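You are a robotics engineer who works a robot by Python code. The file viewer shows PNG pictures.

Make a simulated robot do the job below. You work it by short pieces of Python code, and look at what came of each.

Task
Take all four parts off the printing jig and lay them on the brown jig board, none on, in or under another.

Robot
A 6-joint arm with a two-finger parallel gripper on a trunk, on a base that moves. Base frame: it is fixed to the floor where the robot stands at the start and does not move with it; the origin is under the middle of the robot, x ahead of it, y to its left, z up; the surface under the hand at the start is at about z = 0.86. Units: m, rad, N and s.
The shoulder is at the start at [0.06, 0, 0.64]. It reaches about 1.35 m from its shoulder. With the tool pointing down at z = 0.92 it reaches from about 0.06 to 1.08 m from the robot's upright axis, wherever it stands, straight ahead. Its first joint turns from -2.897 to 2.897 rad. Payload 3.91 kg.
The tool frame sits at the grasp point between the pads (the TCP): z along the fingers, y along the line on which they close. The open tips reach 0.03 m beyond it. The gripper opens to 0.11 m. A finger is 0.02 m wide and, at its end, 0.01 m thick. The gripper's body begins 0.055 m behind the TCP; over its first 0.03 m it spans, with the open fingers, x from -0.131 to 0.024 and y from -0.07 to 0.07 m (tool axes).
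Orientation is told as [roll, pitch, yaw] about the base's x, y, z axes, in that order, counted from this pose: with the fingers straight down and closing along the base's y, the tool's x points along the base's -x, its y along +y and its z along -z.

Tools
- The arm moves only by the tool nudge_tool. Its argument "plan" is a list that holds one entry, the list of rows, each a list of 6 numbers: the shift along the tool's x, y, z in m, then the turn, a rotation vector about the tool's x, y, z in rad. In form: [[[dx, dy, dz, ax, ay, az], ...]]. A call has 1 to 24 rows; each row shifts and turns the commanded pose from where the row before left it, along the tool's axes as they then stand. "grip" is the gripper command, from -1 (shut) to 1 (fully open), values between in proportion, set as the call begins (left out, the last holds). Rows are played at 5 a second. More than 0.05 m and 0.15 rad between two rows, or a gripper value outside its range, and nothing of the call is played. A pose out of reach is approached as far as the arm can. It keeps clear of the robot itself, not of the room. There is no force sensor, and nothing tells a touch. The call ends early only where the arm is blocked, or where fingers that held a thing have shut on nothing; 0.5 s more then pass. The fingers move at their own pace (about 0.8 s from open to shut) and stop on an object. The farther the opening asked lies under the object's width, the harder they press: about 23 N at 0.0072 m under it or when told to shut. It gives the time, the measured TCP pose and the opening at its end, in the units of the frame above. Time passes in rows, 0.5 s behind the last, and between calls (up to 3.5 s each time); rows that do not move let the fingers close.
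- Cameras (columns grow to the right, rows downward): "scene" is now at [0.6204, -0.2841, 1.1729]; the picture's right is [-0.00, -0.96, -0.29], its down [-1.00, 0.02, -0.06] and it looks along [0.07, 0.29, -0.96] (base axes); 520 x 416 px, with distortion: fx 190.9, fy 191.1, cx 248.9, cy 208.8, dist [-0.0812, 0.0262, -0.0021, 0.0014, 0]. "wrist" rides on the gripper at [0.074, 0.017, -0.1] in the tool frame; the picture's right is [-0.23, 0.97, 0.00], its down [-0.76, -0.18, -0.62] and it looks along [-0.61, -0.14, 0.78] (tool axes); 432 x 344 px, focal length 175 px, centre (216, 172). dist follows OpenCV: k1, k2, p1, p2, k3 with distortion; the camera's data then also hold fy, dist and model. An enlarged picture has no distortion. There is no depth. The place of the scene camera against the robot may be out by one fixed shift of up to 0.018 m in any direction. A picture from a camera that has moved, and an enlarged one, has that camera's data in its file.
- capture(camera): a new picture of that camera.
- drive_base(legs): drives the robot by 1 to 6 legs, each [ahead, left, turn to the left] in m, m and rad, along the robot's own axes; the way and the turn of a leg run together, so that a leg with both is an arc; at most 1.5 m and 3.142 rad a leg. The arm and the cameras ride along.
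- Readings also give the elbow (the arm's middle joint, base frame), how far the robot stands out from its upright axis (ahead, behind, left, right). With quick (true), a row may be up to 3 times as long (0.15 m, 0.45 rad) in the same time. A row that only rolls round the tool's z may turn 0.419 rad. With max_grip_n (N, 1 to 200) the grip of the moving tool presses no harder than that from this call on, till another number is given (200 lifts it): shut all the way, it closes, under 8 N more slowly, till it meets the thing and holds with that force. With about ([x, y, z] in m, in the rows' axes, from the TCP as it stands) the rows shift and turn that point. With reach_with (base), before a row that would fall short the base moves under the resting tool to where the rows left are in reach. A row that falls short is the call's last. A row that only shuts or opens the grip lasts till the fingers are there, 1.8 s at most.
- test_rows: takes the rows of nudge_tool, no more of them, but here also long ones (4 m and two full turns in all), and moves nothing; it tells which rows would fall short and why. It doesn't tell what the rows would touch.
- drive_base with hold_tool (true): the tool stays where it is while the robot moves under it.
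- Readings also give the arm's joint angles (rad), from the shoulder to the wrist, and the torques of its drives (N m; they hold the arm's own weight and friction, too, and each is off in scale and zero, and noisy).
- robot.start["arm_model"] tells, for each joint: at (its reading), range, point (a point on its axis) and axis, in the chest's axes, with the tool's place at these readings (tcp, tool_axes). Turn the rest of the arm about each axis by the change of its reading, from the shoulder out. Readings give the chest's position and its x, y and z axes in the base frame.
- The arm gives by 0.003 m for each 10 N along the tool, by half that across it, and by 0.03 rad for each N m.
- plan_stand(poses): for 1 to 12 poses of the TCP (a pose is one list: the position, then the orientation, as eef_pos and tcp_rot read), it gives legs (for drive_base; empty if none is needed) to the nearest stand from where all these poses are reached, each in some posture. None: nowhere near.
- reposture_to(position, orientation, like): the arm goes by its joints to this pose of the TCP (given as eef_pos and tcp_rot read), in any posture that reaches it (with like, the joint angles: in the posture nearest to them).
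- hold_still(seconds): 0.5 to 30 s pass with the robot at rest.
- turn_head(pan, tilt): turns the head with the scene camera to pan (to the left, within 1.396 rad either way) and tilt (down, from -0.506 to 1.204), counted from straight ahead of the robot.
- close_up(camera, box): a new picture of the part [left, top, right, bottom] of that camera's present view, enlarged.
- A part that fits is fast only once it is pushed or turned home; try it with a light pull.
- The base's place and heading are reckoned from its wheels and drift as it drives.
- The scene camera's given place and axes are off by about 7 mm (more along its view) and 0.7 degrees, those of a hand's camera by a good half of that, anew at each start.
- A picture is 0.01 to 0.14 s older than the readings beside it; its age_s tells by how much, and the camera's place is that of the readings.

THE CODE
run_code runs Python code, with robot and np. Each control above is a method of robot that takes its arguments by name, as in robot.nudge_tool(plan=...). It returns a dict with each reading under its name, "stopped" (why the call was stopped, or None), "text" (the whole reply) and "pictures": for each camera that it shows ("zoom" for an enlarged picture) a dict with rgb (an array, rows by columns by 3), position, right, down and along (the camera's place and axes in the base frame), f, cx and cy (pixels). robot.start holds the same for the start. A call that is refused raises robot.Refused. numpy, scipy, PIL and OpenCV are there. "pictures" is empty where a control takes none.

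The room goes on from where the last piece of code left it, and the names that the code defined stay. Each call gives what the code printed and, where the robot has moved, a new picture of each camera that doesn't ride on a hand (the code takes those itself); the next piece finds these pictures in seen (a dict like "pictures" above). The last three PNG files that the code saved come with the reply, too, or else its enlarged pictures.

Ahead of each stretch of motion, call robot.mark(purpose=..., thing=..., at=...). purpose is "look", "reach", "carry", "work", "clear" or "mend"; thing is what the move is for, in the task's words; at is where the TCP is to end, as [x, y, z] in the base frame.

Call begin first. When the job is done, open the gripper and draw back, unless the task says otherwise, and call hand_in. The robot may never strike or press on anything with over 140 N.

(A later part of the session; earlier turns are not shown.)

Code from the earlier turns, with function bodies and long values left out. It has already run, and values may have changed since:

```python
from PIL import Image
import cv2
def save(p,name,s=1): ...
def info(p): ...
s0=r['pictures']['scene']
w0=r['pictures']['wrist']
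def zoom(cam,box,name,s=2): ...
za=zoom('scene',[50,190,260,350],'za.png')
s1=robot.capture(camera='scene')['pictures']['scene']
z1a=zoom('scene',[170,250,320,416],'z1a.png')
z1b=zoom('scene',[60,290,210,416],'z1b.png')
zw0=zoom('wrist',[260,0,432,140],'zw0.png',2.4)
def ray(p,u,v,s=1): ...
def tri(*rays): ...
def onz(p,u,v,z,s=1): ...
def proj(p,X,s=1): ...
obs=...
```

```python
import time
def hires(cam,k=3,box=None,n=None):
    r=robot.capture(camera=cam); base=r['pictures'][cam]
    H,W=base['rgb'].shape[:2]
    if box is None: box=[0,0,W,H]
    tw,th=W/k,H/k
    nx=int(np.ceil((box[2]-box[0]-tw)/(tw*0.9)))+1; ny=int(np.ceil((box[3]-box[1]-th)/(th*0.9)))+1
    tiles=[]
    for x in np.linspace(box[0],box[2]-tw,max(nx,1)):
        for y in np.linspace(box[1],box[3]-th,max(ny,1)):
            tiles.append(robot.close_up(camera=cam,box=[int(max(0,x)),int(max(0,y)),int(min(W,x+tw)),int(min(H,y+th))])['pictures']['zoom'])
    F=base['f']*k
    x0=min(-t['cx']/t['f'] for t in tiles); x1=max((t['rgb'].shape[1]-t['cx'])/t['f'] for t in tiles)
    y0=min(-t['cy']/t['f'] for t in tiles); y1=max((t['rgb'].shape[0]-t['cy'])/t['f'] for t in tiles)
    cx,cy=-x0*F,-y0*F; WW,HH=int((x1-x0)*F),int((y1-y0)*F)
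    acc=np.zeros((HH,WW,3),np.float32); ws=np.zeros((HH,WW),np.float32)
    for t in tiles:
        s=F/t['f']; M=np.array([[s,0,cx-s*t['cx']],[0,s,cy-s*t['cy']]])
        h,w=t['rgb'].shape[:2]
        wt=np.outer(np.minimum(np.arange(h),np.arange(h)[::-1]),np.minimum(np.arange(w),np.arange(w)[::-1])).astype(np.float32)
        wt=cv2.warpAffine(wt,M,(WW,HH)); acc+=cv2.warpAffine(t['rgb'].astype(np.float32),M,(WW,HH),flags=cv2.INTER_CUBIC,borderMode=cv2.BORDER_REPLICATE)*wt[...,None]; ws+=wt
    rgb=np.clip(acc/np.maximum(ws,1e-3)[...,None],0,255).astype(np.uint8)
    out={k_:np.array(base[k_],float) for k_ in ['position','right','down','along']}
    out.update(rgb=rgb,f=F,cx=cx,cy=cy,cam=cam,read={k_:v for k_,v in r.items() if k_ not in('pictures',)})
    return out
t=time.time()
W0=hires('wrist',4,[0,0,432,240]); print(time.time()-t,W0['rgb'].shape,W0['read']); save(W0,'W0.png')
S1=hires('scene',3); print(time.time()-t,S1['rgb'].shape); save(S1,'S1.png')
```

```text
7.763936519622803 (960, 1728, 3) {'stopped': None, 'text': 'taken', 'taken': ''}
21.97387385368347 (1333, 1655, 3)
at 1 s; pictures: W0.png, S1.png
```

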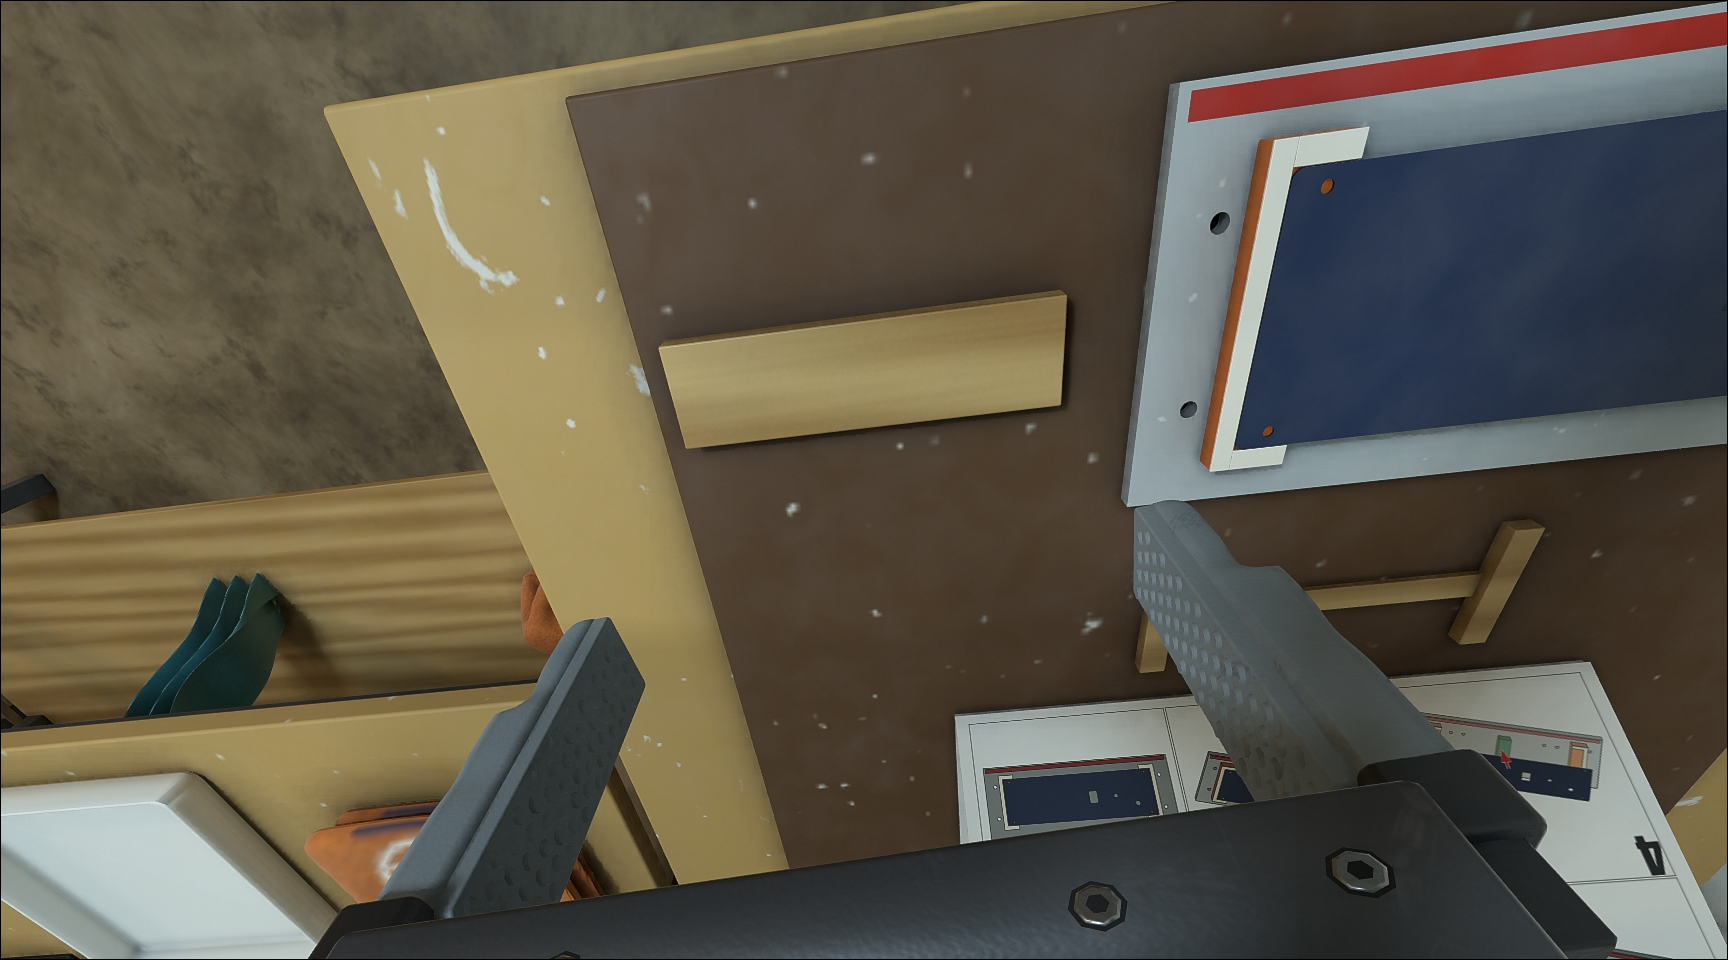

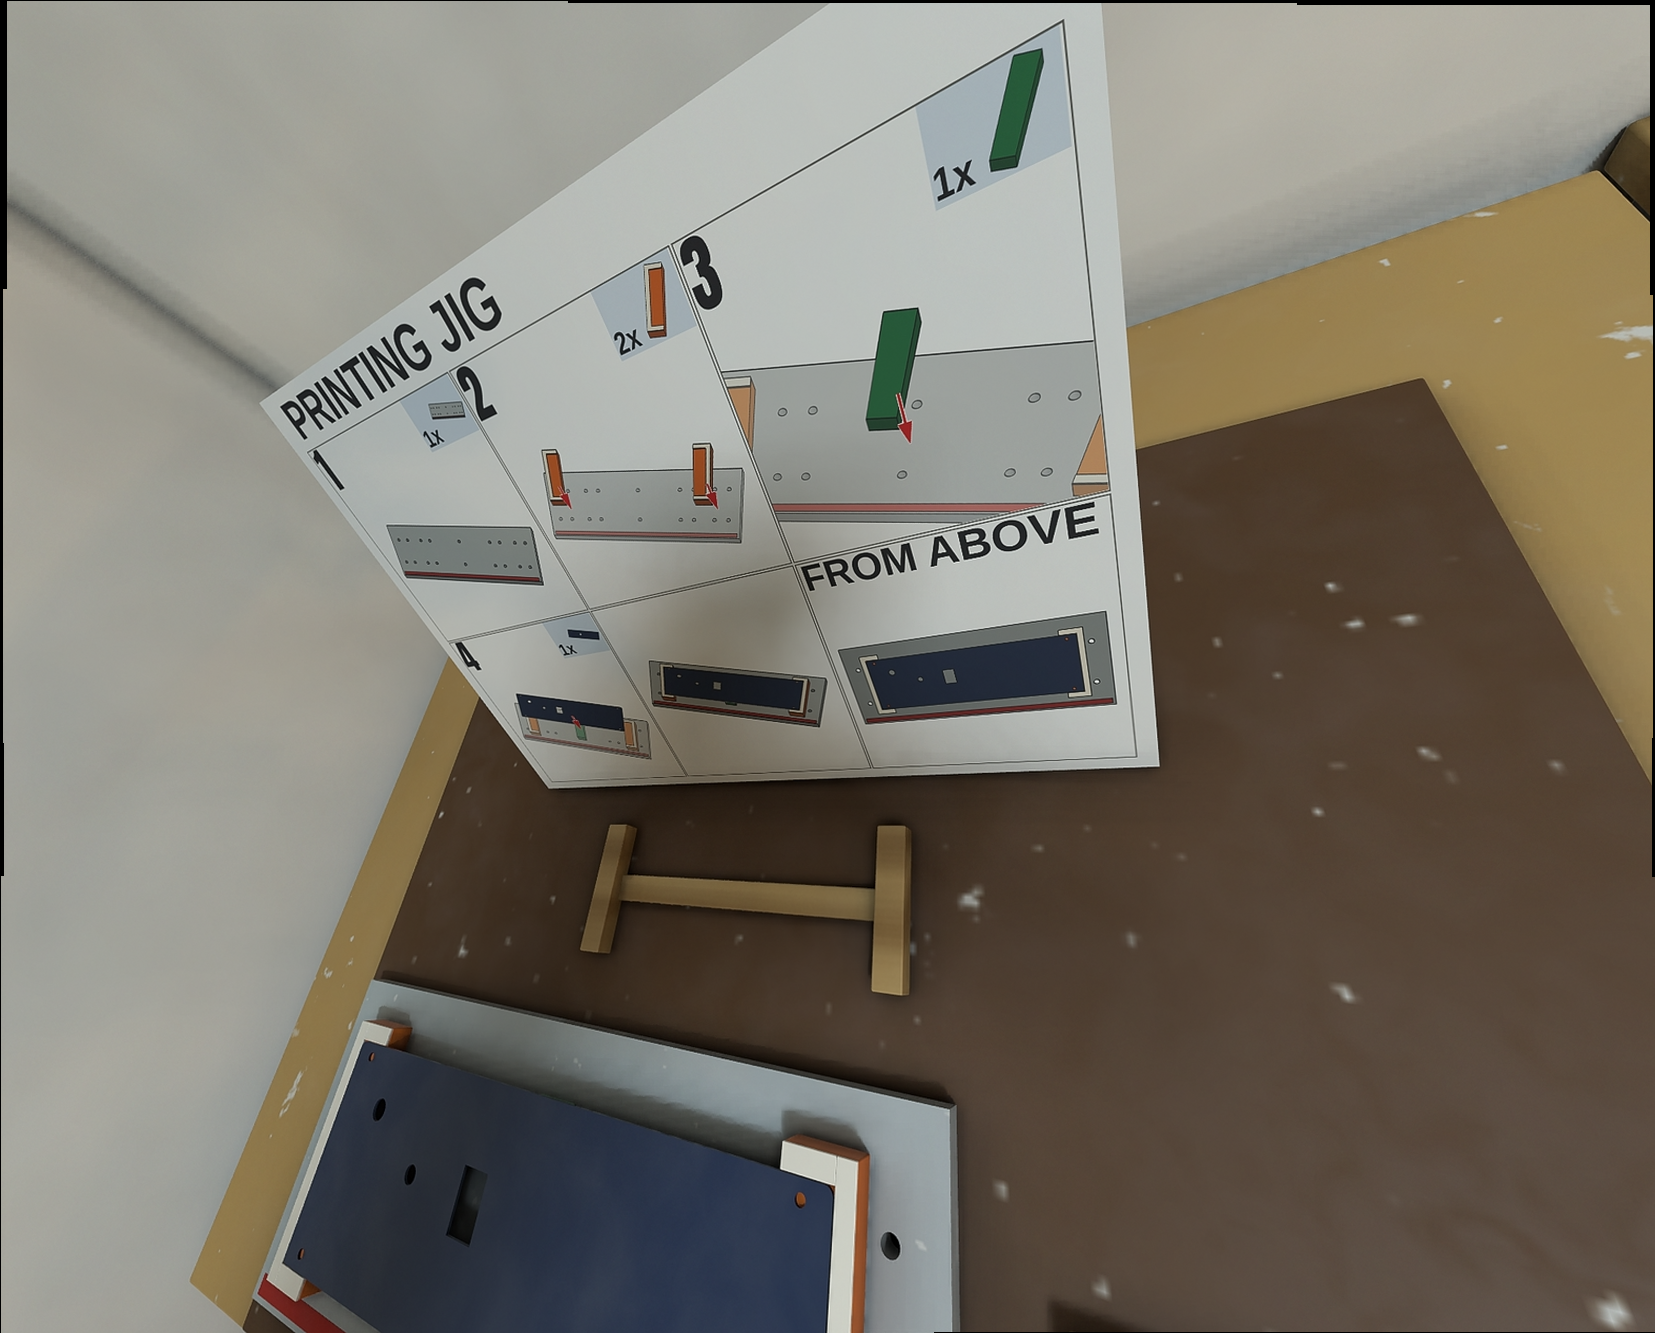

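```python
robot.mark(purpose="look",thing="printing jig and brown jig board",at=[0.5025,-0.3172,1.152])
r=robot.turn_head(pan=0.3,tilt=0.3)
print(r['text'])
S2=hires('scene',3); print(S2['rgb'].shape,info(S2)); save(S2,'S2.png')
```

```text
clock: 2.8
eef_pos: [0.5027, -0.3174, 1.1517]
tcp_rot: [0.001, 0.002, 0.001]
grip_width: 0.11
joint angles: [0.623, -0.066, 0.0, 1.492, 0.002, 1.716, -0.623]
joint torques: [0.62, -20.71, 0.93, -23.02, 0.15, -0.43, 0.25]
elbow: [0.0661, -0.0078, 1.2335]
robot x, y, heading: [-0.0028, -0.0021, 0.002]
stands out: [0.621, 0.305, 0.305, 0.387]
chest position: [0.0612, -0.0003, 0.6388]
chest axes: [[1.0, 0.0, -0.0023], [0.0, 1.0, 0.001], [0.0023, -0.001, 1.0]]
head pan, tilt: [0.302, 0.298]
(1333, 1655, 3) {'position': [0.5776, -0.2819, 1.169], 'right': [-0.0008, -0.9544, -0.2985], 'down': [-0.9551, -0.0877, 0.2829], 'along': [-0.2961, 0.2854, -0.9115], 'f': 572.7, 'cx': 801.2298559077811, 'cy': 665.1266968325793, 'cam': 'scene', 'read': {'stopped': None, 'text': 'taken', 'taken': ''}}
at 3 s; pictures: scene, S2.png
```

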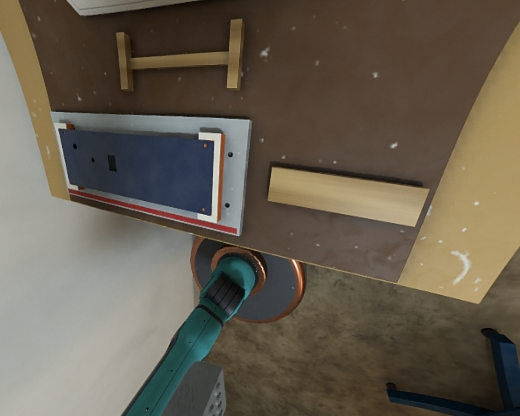

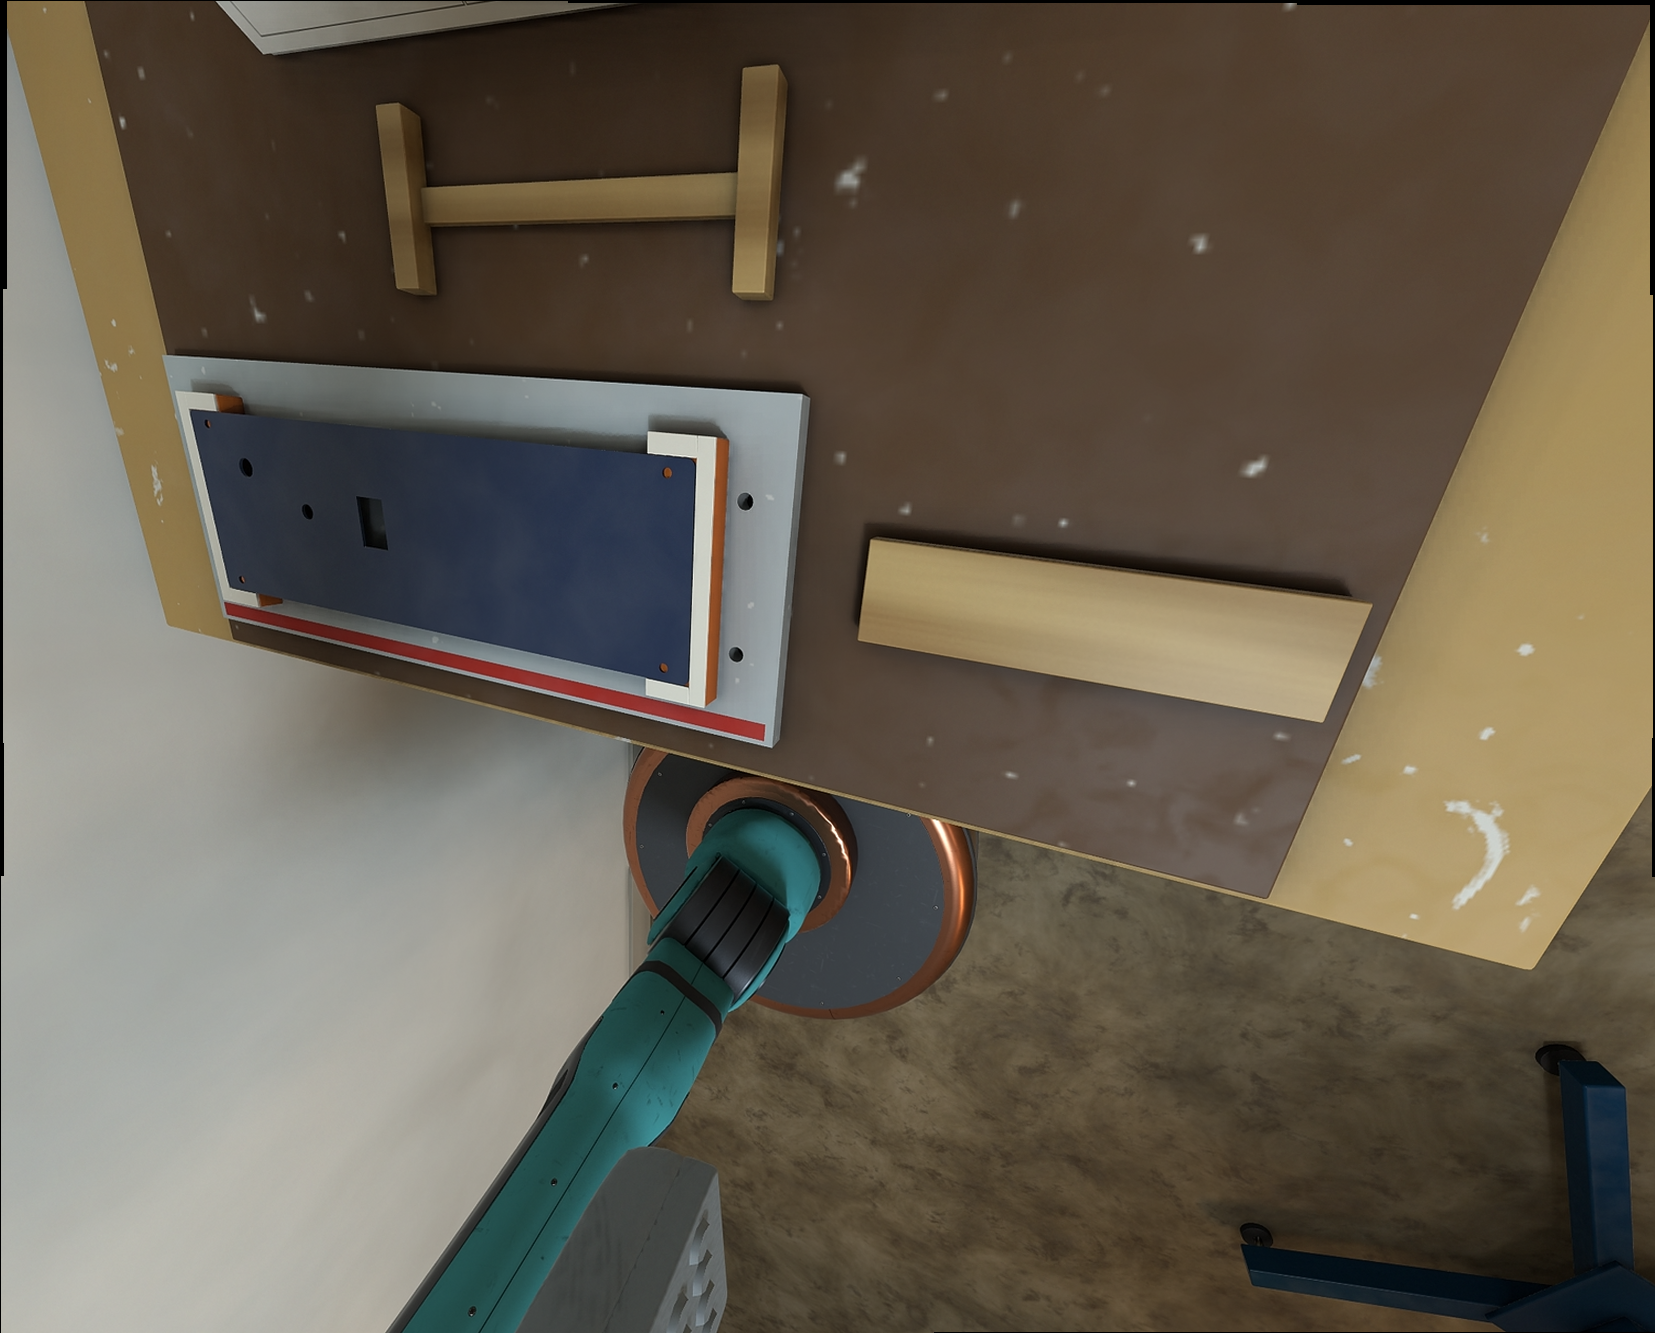

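```python
from scipy.optimize import least_squares
from scipy.spatial.transform import Rotation as Rot
def ortho(p,z,xr=(0.35,1.1),yr=(-0.6,0.4),res=0.001):
    # image: up = +x, left = +y
    H=int((xr[1]-xr[0])/res); W=int((yr[1]-yr[0])/res)
    A=np.array([[0,-res,xr[1]-p['position'][0]],[-res,0,yr[1]-p['position'][1]],[0,0,z-p['position'][2]]])
    Hm=np.array([[p['f'],0,p['cx']],[0,p['f'],p['cy']],[0,0,1]])@np.array([p['right'],p['down'],p['along']])@A
    im=cv2.warpPerspective(p['rgb'],Hm,(W,H),flags=cv2.INTER_LINEAR|cv2.WARP_INVERSE_MAP)
    jj,ii=np.meshgrid(np.arange(W),np.arange(H)); im[(Hm[2,0]*jj+Hm[2,1]*ii+Hm[2,2])<=0]=0
    return im
def crops(items,name,r=20,s=6,cols=6):
    ims=[]
    for lab,p,u,v in items:
        M=np.array([[s,0,-(u-r)*s],[0,s,-(v-r)*s]],float)
        c=cv2.warpAffine(p['rgb'],M,(2*r*s,2*r*s),flags=cv2.INTER_CUBIC).copy()
        cv2.drawMarker(c,(r*s,r*s),(0,255,0),cv2.MARKER_CROSS,14,1)
        cv2.putText(c,lab,(2,14),0,0.5,(255,255,0),1); ims.append(c)
    while len(ims)%cols: ims.append(np.zeros_like(ims[0]))
    Image.fromarray(np.vstack([np.hstack(ims[i:i+cols]) for i in range(0,len(ims),cols)])).save(name)
V={'W0':W0,'S1':S1,'S2':S2}
O={
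'ph_rf':{'W0':(1327,186),'S2':(663.5,667.5)},
'ph_rb':{'W0':(1268,431),'S2':(667.5,472),'S1':(800,1199)},
'bh_rf':{'W0':(1219.5,223),'S2':(736,654.5)},
'bh_rb':{'W0':(1188.5,409.5),'S2':(745,501.5),'S1':(890.5,1246)},
'bc_rf':{'W0':(1179,84),'S2':(772,747)},
'bc_rb':{'W0':(1128,507),'S2':(802,394),'S1':(950,1108)},
'n_of':{'W0':(1274,140),'S2':(705,707)},
'n_ob':{'W0':(1210,471),'S2':(717,437),'S1':(858,1161)},
'n_if':{'W0':(1369,127),'S2':(646,695)},
'n_ib':{'W0':(1282,464),'S2':(648,431),'S1':(782,1140)},
'ph_lb':{'S2':(208,423.5),'S1':(371.5,1057)},
'ph_lf':{'S2':(242,579.5),'S1':(301,1253.5)},
'wood_lb':{'W0':(1061,405),'S2':(871,540)},
'wood_lf':{'W0':(1066,295),'S2':(858,640)},
'wood_rb':{'W0':(686,448),'S2':(1371,604)},
'wood_rf':{'W0':(659,347),'S2':(1324,722)},
'sheet_r':{'W0':(955,715),'S1':(1159,766)},
'sheet_l':{'W0':(1590,662),'S1':(549,788),'S2':(264,54)},
't1':{'W0':(1092,458),'S2':(840.5,457.5),'S1':(1001,1190)},
't2':{'W0':(792.5,509),'S2':(1254,467),'S1':(1611,1311)},
't3':{'W0':(876,613),'S2':(1200,243),'S1':(1343,992)},
't4':{'W0':(868.5,159),'S2':(1011,775)},
't5':{'W0':(752.5,203),'S2':(1131,783)},
't6':{'W0':(900,446),'S2':(1063.5,523)},
't7':{'W0':(983.5,619),'S2':(1015,208),'S1':(1132,939)},
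't8':{'W0':(1596,554),'S2':(342,236),'S1':(553,900)},
't9':{'W0':(875,696),'S1':(1317.5,812)},
't10':{'W0':(667,310),'S2':(1281,736)},
't11':{'W0':(844.5,785.5),'S1':(1354.5,624)},
't12':{'W0':(1030.5,428),'S2':(905.5,509),'S1':(1101,1288)},
}
it=[(k+' '+n,V[n],*uv) for k,d in O.items() for n,uv in d.items()]
crops(it[:42],'c1.png',r=16,s=6,cols=7); crops(it[42:],'c2.png',r=16,s=6,cols=7)
```

```text
at 3 s; pictures: c1.png, c2.png
```

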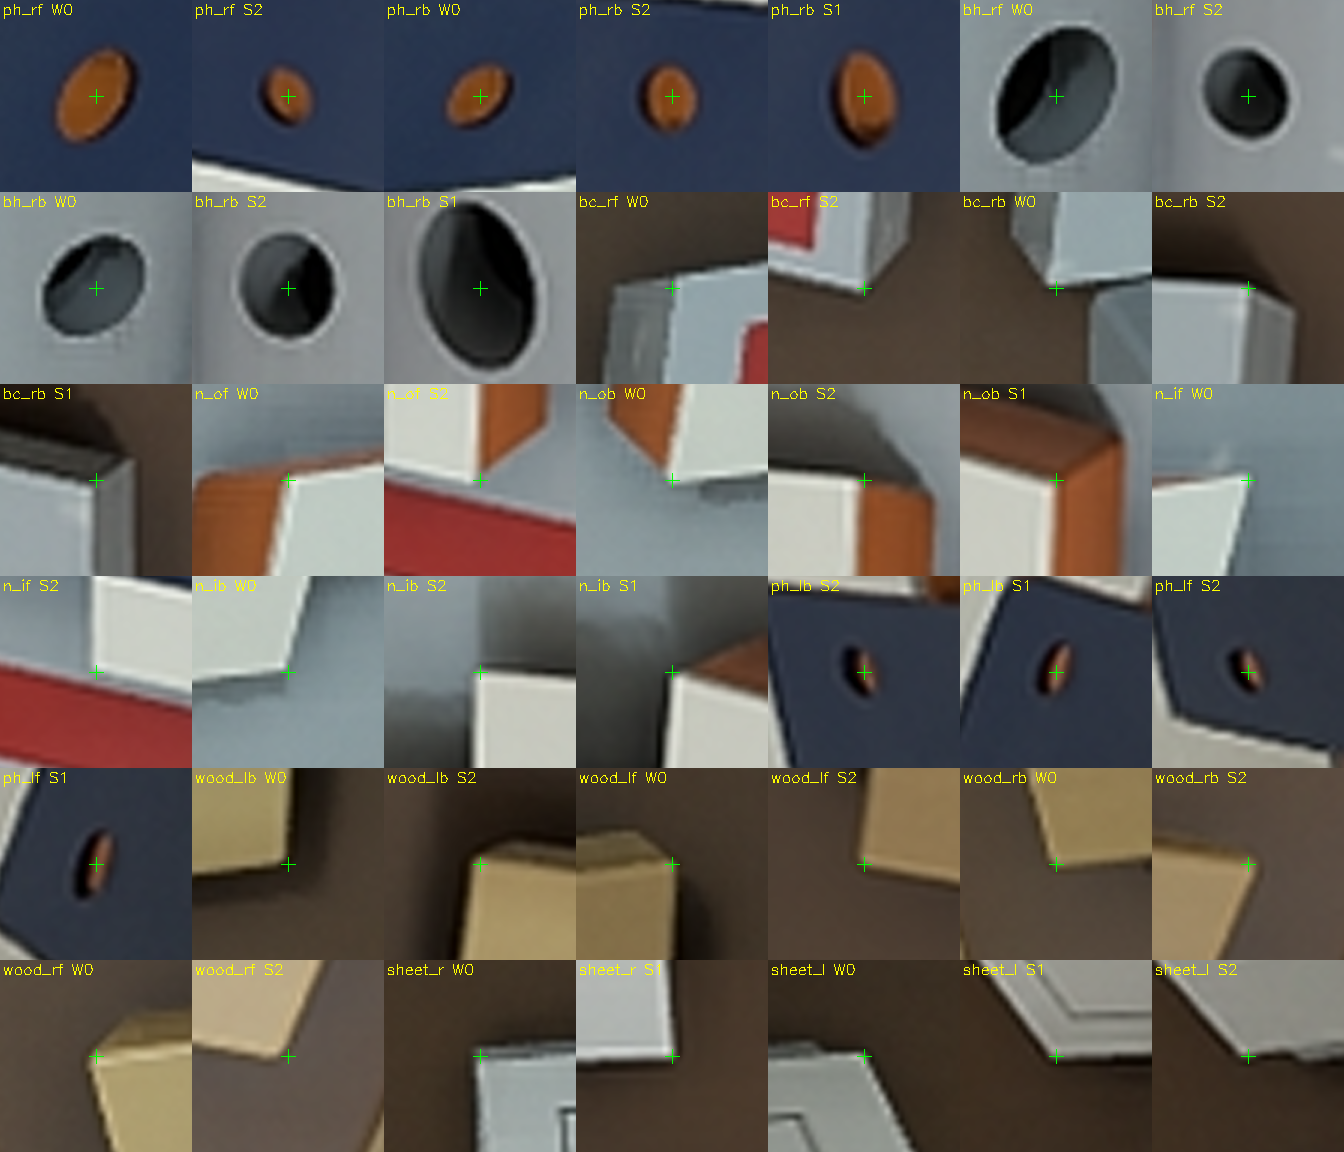

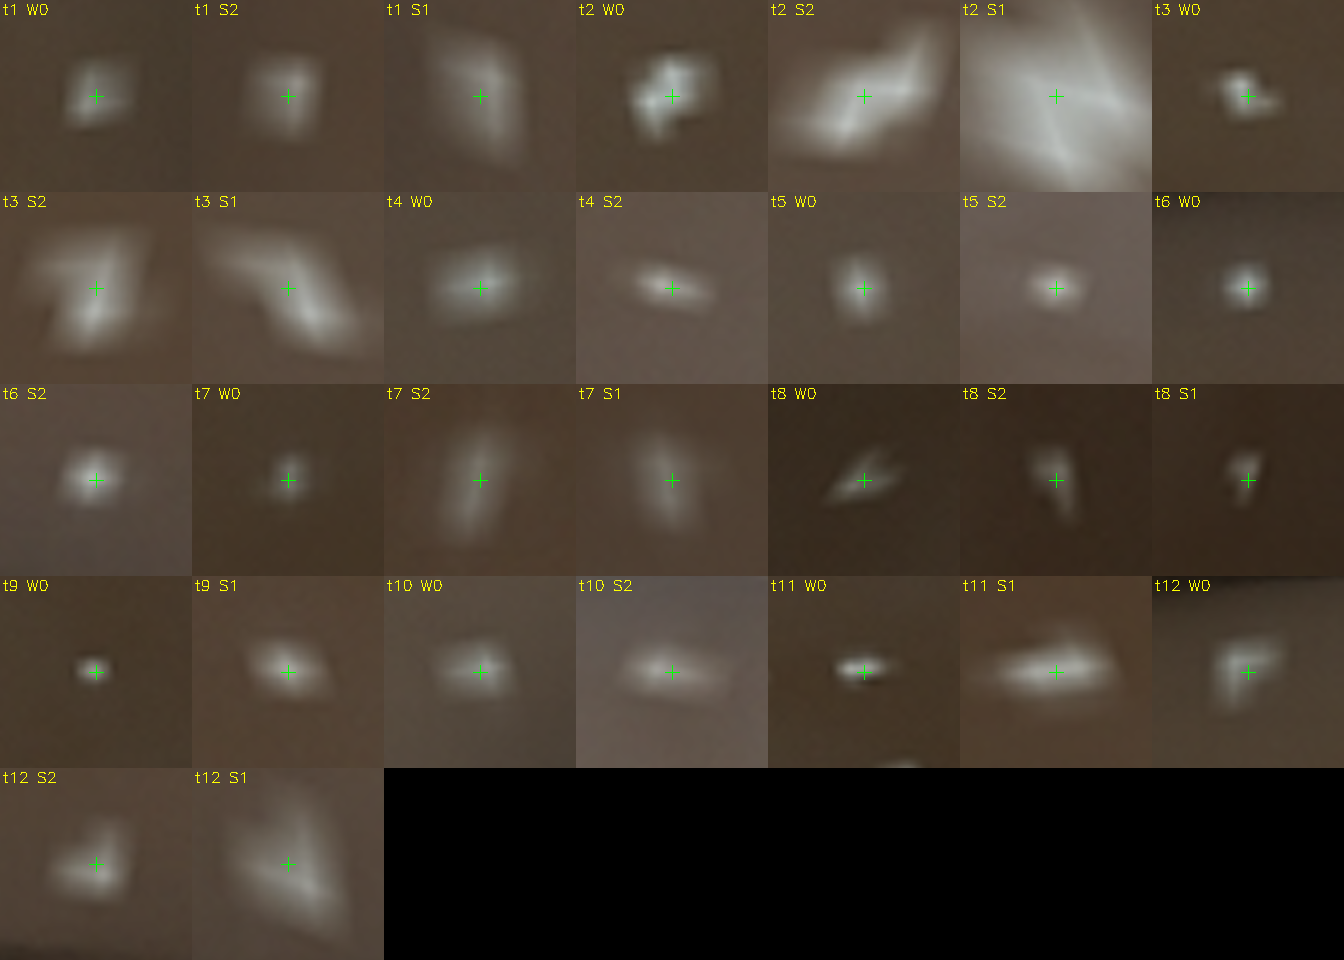

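```python
def axes(p): return np.array([p['right'],p['down'],p['along']],float).T
def corr(p,cal,dv=None):
    c=cal[p['cam']]; R=axes(p); R2=R@Rot.from_rotvec(c[3:6]).as_matrix(); pos=np.array(p['position'])+R@c[:3]
    if p['cam']=='scene': pos=pos+cal['shift']
    if dv is not None:
        pos=pos+dv[:3]; R2=Rot.from_rotvec(dv[3:]).as_matrix()@R2
    q=dict(p); q.update(position=pos,right=R2[:,0],down=R2[:,1],along=R2[:,2],f=p['f']*(1+c[6])); return q
def grp(k):
    if k[0]=='t' and k[1].isdigit(): return 't'
    for g in ['ph','n_','wood']:
        if k.startswith(g): return g
    if k.startswith('bh') or k.startswith('bc'): return 'b'
    return None
def BA(V,O,verbose=True,sv=(0.0006,0.002)):
    keys=[k for k in O if len(O[k])>1]; vn=list(V)
    X0=np.array([tri(*[ray(V[n],*uv) for n,uv in O[k].items()])[0] for k in keys])
    def unpack(x):
        cal={'scene':x[:7],'wrist':x[7:14],'shift':x[14:17]}; dv=x[17:17+6*len(vn)].reshape(-1,6); X=x[17+6*len(vn):].reshape(-1,3)
        return cal,dv,X
    idx={n:[i for i,k in enumerate(keys) if n in O[k]] for n in vn}
    uvs={n:np.array([O[keys[i]][n] for i in idx[n]],float) for n in vn}
    G={}
    for i,k in enumerate(keys):
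        if grp(k): G.setdefault(grp(k),[]).append(i)
    def res(x,det=False):
        cal,dv,X=unpack(x); out=[];D={}
        for j,n in enumerate(vn):
            q=corr(V[n],cal,dv[j]); c=(X[idx[n]]-q['position'])@axes(q)
            e=np.c_[q['cx']+q['f']*c[:,0]/c[:,2],q['cy']+q['f']*c[:,1]/c[:,2]]-uvs[n]; D[n]=e; out.append(e.ravel()/0.6)
        if det: return D
        out.append(cal['scene']/np.array([.004,.004,.007,.008,.008,.008,.005])); out.append(cal['wrist']/np.array([.0025,.0025,.004,.005,.005,.005,.005])); out.append(cal['shift']/0.008)
        out.append((dv/np.array([sv[0]]*3+[sv[1]]*3)).ravel())
        for g,ii in G.items(): out.append((X[ii,2]-X[ii,2].mean())/0.0002)
        return np.concatenate(out)
    x0=np.r_[np.zeros(17+6*len(vn)),X0.ravel()]
    s=least_squares(res,x0,loss='soft_l1',f_scale=2,x_scale=0.001)
    cal,dv,X=unpack(s.x); C=np.linalg.pinv(s.jac.T@s.jac); sd=np.sqrt(np.diag(C))[17+6*len(vn):].reshape(-1,3)
    D=res(s.x,True)
    if verbose:
        print(cal); print(dv)
        for n in vn:
            print(n,'rms',np.sqrt((D[n]**2).mean()).round(2),[(keys[idx[n][i]],D[n][i].round(1)) for i in range(len(idx[n])) if np.abs(D[n][i]).max()>1.8])
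        for k,x,e in zip(keys,X,sd): print(k,x,e)
    return cal,{n:corr(V[n],cal,dv[j]) for j,n in enumerate(vn)},dict(zip(keys,X))
cal,VC,P=BA(V,O)
d=lambda a,b:np.linalg.norm(P[a]-P[b])
print(d('ph_rf','ph_rb'),d('ph_lb','ph_rb'),d('bh_rf','bh_rb'),d('bc_rf','bc_rb'),d('n_of','n_ob'),d('n_of','n_if'),d('wood_lb','wood_rb'),d('wood_lb','wood_lf'))
```

```text
{'scene': array([ 0.0007,  0.0023,  0.0026,  0.0086, -0.0119,  0.0086, -0.0007]), 'wrist': array([-0.0001,  0.0005, -0.0014,  0.0004, -0.0014, -0.0041,  0.0017]), 'shift': array([-0.0003,  0.0016, -0.0084])}
[[ 0.     -0.      0.     -0.0005  0.0002  0.0003]
 [-0.      0.     -0.0001  0.0003 -0.0004  0.0006]
 [ 0.     -0.      0.     -0.0003 -0.     -0.001 ]]
W0 rms 0.29 []
S1 rms 0.28 []
S2 rms 0.26 []
ph_rf [ 0.4864 -0.12    0.9037] [0.0035 0.0077 0.014 ]
ph_rb [ 0.5848 -0.1312  0.9037] [0.0062 0.0073 0.014 ]
bh_rf [ 0.4922 -0.1558  0.8891] [0.0036 0.0064 0.0146]
bh_rb [ 0.5709 -0.1647  0.8892] [0.0057 0.0061 0.0146]
bc_rf [ 0.4407 -0.175   0.8891] [0.0032 0.0057 0.0146]
bc_rb [ 0.6175 -0.1947  0.8891] [0.0073 0.005  0.0146]
n_of [ 0.466  -0.1429  0.9037] [0.0032 0.0069 0.014 ]
n_ob [ 0.5995 -0.158   0.9036] [0.0067 0.0063 0.014 ]
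n_if [ 0.4699 -0.1075  0.9038] [0.0033 0.0082 0.014 ]
n_ib [ 0.6036 -0.1224  0.9038] [0.0069 0.0076 0.014 ]
ph_lb [0.6213 0.1924 0.9037] [0.0076 0.0199 0.014 ]
ph_lf [0.5232 0.2038 0.9037] [0.0046 0.0204 0.014 ]
wood_lb [ 0.5534 -0.2278  0.8911] [0.0051 0.004  0.0145]
wood_lf [ 0.5049 -0.2226  0.8911] [0.0038 0.0041 0.0145]
wood_rb [ 0.5316 -0.4186  0.8911] [0.0045 0.0053 0.0145]
wood_rf [ 0.4834 -0.4137  0.8911] [0.0034 0.0052 0.0145]
sheet_r [ 0.7538 -0.3099  0.8803] [0.0125 0.0028 0.015 ]
sheet_l [0.8    0.1033 0.8815] [0.0144 0.0165 0.0149]
t1 [ 0.5904 -0.2098  0.8776] [0.0064 0.0045 0.015 ]
t2 [ 0.5819 -0.3773  0.8776] [0.0061 0.004  0.015 ]
t3 [ 0.661  -0.3459  0.8776] [0.0089 0.0032 0.015 ]
t4 [ 0.4363 -0.2997  0.8776] [0.0032 0.0026 0.015 ]
t5 [ 0.4399 -0.3533  0.8776] [0.0032 0.0033 0.015 ]
t6 [ 0.5604 -0.3106  0.8776] [0.0054 0.0027 0.015 ]
t7 [ 0.6808 -0.2801  0.8776] [0.0097 0.0029 0.015 ]
t8 [0.7164 0.0795 0.8776] [0.0111 0.0155 0.015 ]
t9 [ 0.7265 -0.3611  0.8776] [0.0114 0.0036 0.015 ]
t10 [ 0.4709 -0.407   0.8776] [0.0033 0.0049 0.015 ]
t11 [ 0.8079 -0.4034  0.8776] [0.0146 0.005  0.015 ]
t12 [ 0.5666 -0.2413  0.8776] [0.0056 0.0036 0.015 ]
0.09910663842694445 0.3256872024072104 0.07915027297553105 0.17791509153006183 0.13438249580538314 0.03564269535435881 0.19200083224648629 0.04871008341971454
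at 3 s; pictures: none, as the robot has not moved
```

```python
def grid(im,xr,yr,res,step=0.05):
    im=im.copy()
    for x in np.arange(np.ceil(xr[0]/step)*step,xr[1],step):
        i=int(round((xr[1]-x)/res)); cv2.line(im,(0,i),(12,i),(255,255,0),1); cv2.putText(im,'%.2f'%x,(14,i+4),0,0.4,(255,255,0),1)
        for y in np.arange(np.ceil(yr[0]/step)*step,yr[1],step):
            j=int(round((yr[1]-y)/res)); cv2.drawMarker(im,(j,i),(0,255,255),cv2.MARKER_CROSS,6,1)
    for y in np.arange(np.ceil(yr[0]/step)*step,yr[1],step):
        j=int(round((yr[1]-y)/res)); cv2.putText(im,'%.2f'%y,(j-16,12),0,0.4,(255,255,0),1)
    return im
def plan(p,z,name,xr=(0.35,1.1),yr=(-0.6,0.4),res=0.0007,step=0.05):
    Image.fromarray(grid(ortho(p,z,xr,yr,res),xr,yr,res,step)).save(name)
plan(VC['S2'],0.8776,'o1.png',xr=(0.3,0.85)); plan(VC['S1'],0.8776,'o2.png',xr=(0.45,1.3),yr=(-0.7,0.4),res=0.0008)
plan(VC['S2'],0.9037,'o3.png',xr=(0.42,0.68),yr=(-0.2,0.26),res=0.0003,step=0.02)
print('wall foot',onz(VC['S2'],630,900,0.1),onz(VC['S2'],628,760,0.1),onz(VC['S2'],642,940,0.0))
```

```text
wall foot [-0.4418  0.5472  0.1   ] [-0.0323  0.5056  0.1   ] [-0.6712  0.6     0.    ]
at 3 s; pictures: o1.png, o2.png, o3.png
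```

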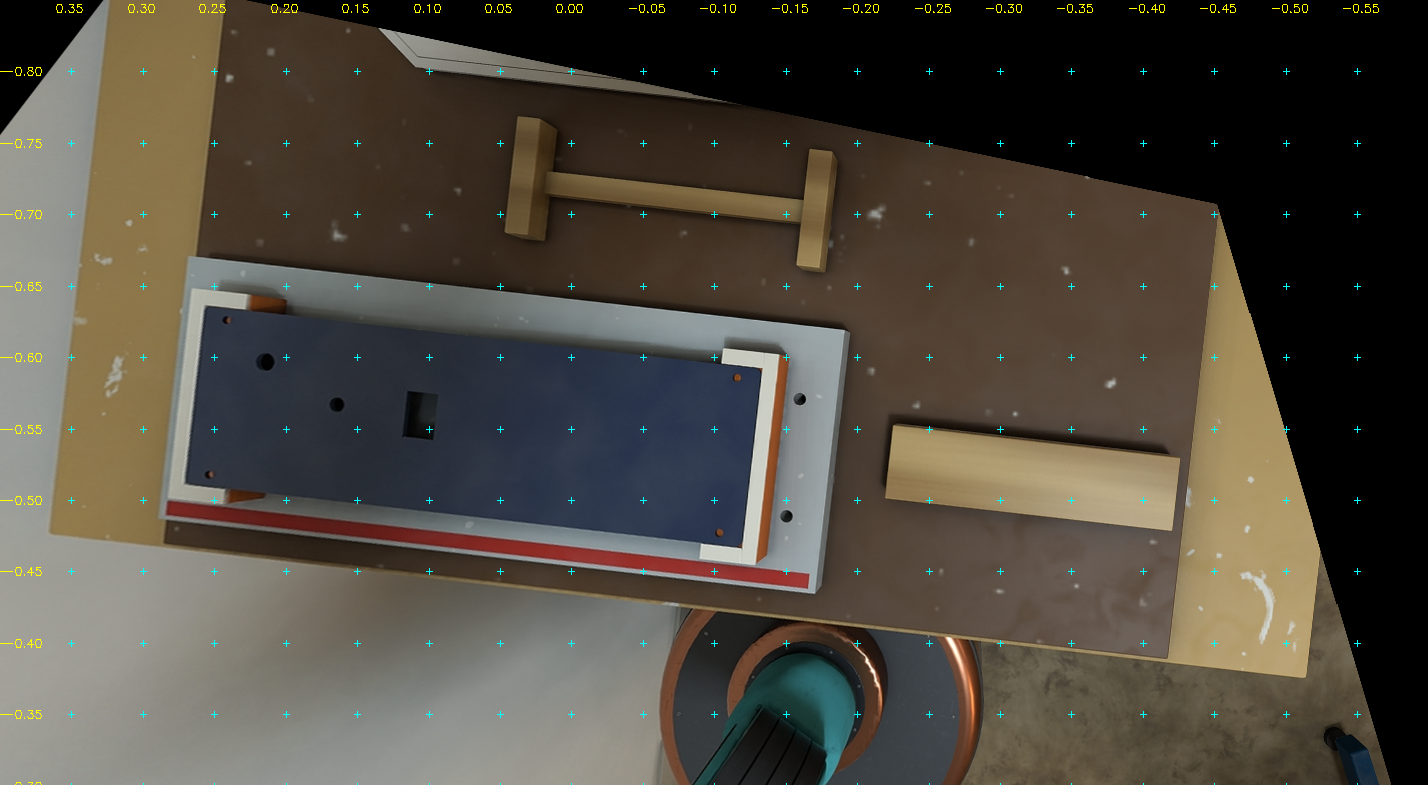

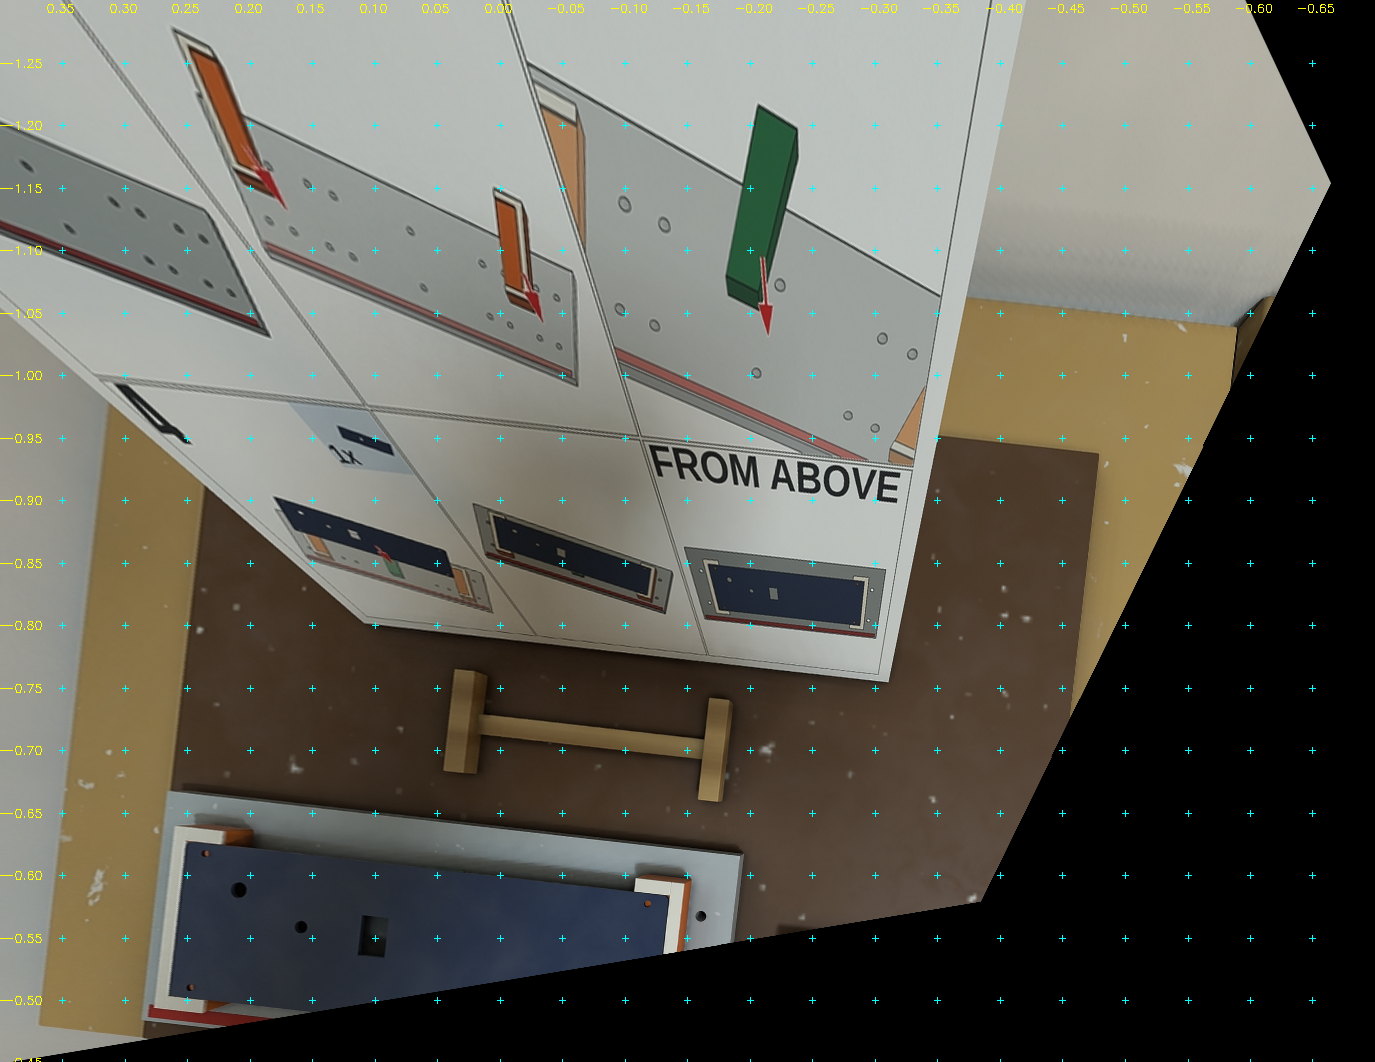

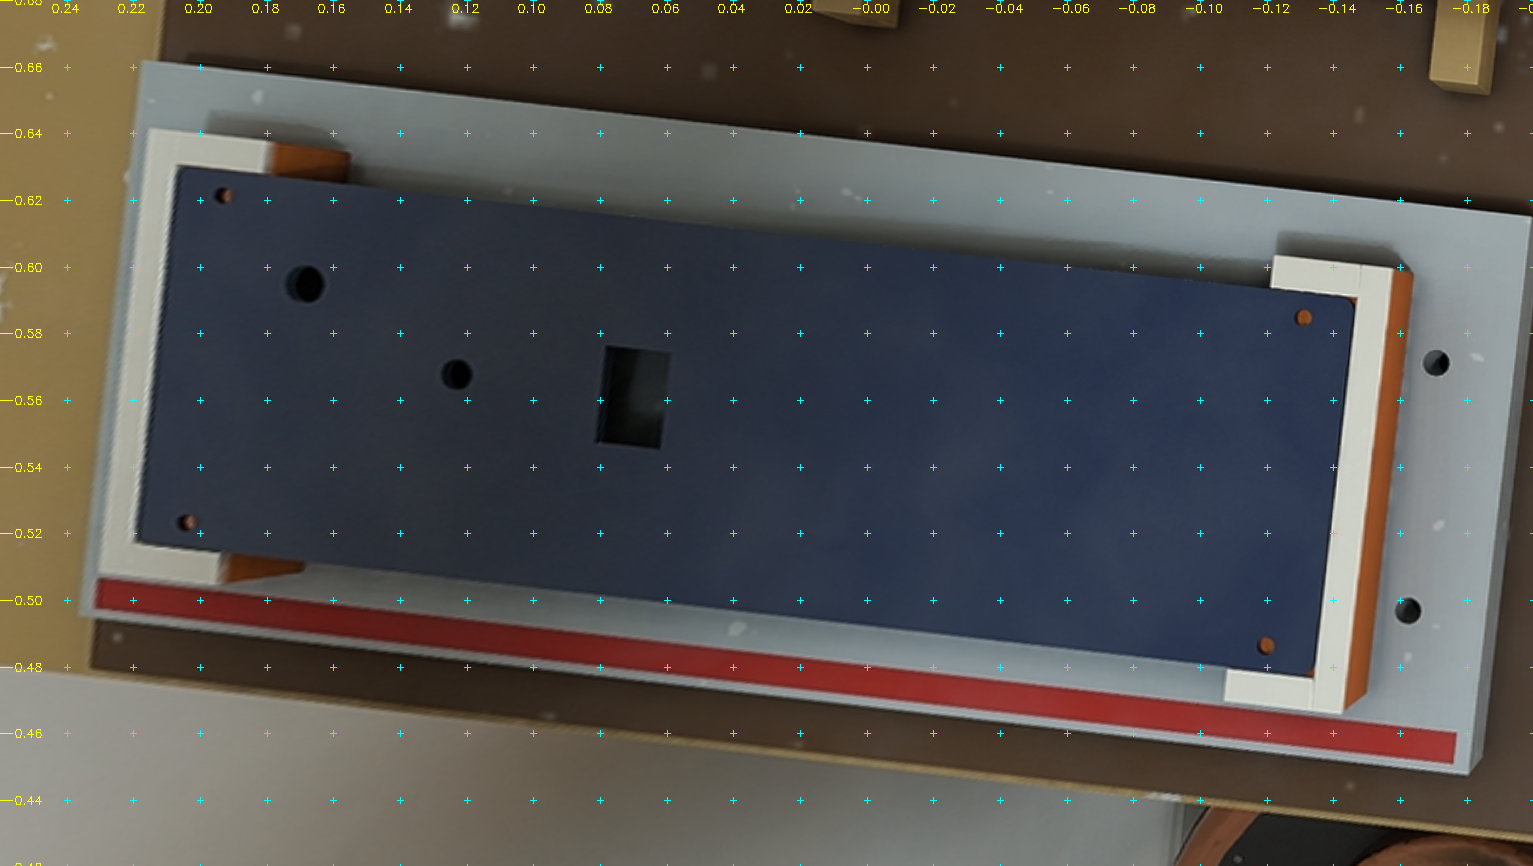

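```python
R0=np.diag([-1.,1,-1])
def Rof(rpy): return Rot.from_euler('xyz',rpy).as_matrix()@R0
def rpyof(R): return Rot.from_matrix(R@R0).as_euler('xyz')
st=r
def pose(st): return np.array(st['eef_pos']),Rof(st['tcp_rot'])
def totool(p,st):
    t,R=pose(st); q=dict(p); q['position']=R.T@(np.array(p['position'])-t)
    for k in['right','down','along']: q[k]=R.T@np.array(p[k])
    return q
W0t=totool(VC['W0'],st); S2t=totool(VC['S2'],st); print(info(W0t)); print(info(S2t))
for uv in [(609,618),(645,685),(1135,510),(1134,595)]: print(uv,onz(W0t,*uv,0.03))
for uv in [(1420,785),(340,935),(1360,872),(1097,905),(1480,752),(1365,768),(1545,825),(418,897),(345,908),(1615,940)]: print(uv,onz(W0t,*uv,-0.055),onz(W0t,*uv,-0.062))
zf1=zoom('wrist',[270,110,420,230],'zf1.png',2.4); zf2=zoom('wrist',[60,140,190,245],'zf2.png',2.4); zf3=zoom('scene',[150,340,250,416],'zf3.png',2)
```

```text
{'position': [0.075, 0.0189, -0.1023], 'right': [-0.2267, 0.974, 0.0036], 'down': [-0.7629, -0.1753, -0.6223], 'along': [-0.6054, -0.1438, 0.7827], 'f': np.float64(699.9672986749717), 'cx': 864.0, 'cy': 688.0, 'cam': 'wrist', 'read': {'stopped': None, 'text': 'taken', 'taken': ''}}
{'position': [-0.0717, 0.0369, -0.0072], 'right': [0.0137, -0.952, 0.3057], 'down': [0.9583, -0.0747, -0.2758], 'along': [0.2853, 0.2968, 0.9113], 'f': np.float64(572.3271430541786), 'cx': 801.2298559077811, 'cy': 665.1266968325793, 'cam': 'scene', 'read': {'stopped': None, 'text': 'taken', 'taken': ''}}
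(609, 618) [ 0.005  -0.0565  0.03  ]
(645, 685) [-0.0146 -0.0566  0.03  ]
(1135, 510) [0.0049 0.0579 0.03  ]
(1134, 595) [-0.0153  0.0579  0.03  ]
(1420, 785) [ 0.0147  0.0599 -0.055 ] [ 0.0237  0.0538 -0.062 ]
(340, 935) [ 0.0155 -0.0599 -0.055 ] [ 0.0243 -0.0482 -0.062 ]
(1360, 872) [ 0.0015  0.057  -0.055 ] [ 0.0124  0.0513 -0.062 ]
(1097, 905) [ 0.0016  0.029  -0.055 ] [ 0.0125  0.0275 -0.062 ]
(1480, 752) [ 0.0183  0.0641 -0.055 ] [ 0.0267  0.0574 -0.062 ]
(1365, 768) [ 0.0184  0.0542 -0.055 ] [ 0.0268  0.049  -0.062 ]
(1545, 825) [ 0.0056  0.0737 -0.055 ] [ 0.0159  0.0656 -0.062 ]
(418, 897) [ 0.0202 -0.046  -0.055 ] [ 0.0283 -0.0364 -0.062 ]
(345, 908) [ 0.0202 -0.0555 -0.055 ] [ 0.0283 -0.0445 -0.062 ]
(1615, 940) [-0.0194  0.0893 -0.055 ] [-0.0054  0.0789 -0.062 ]
at 3 s; pictures: zf1.png, zf2.png, zf3.png
```

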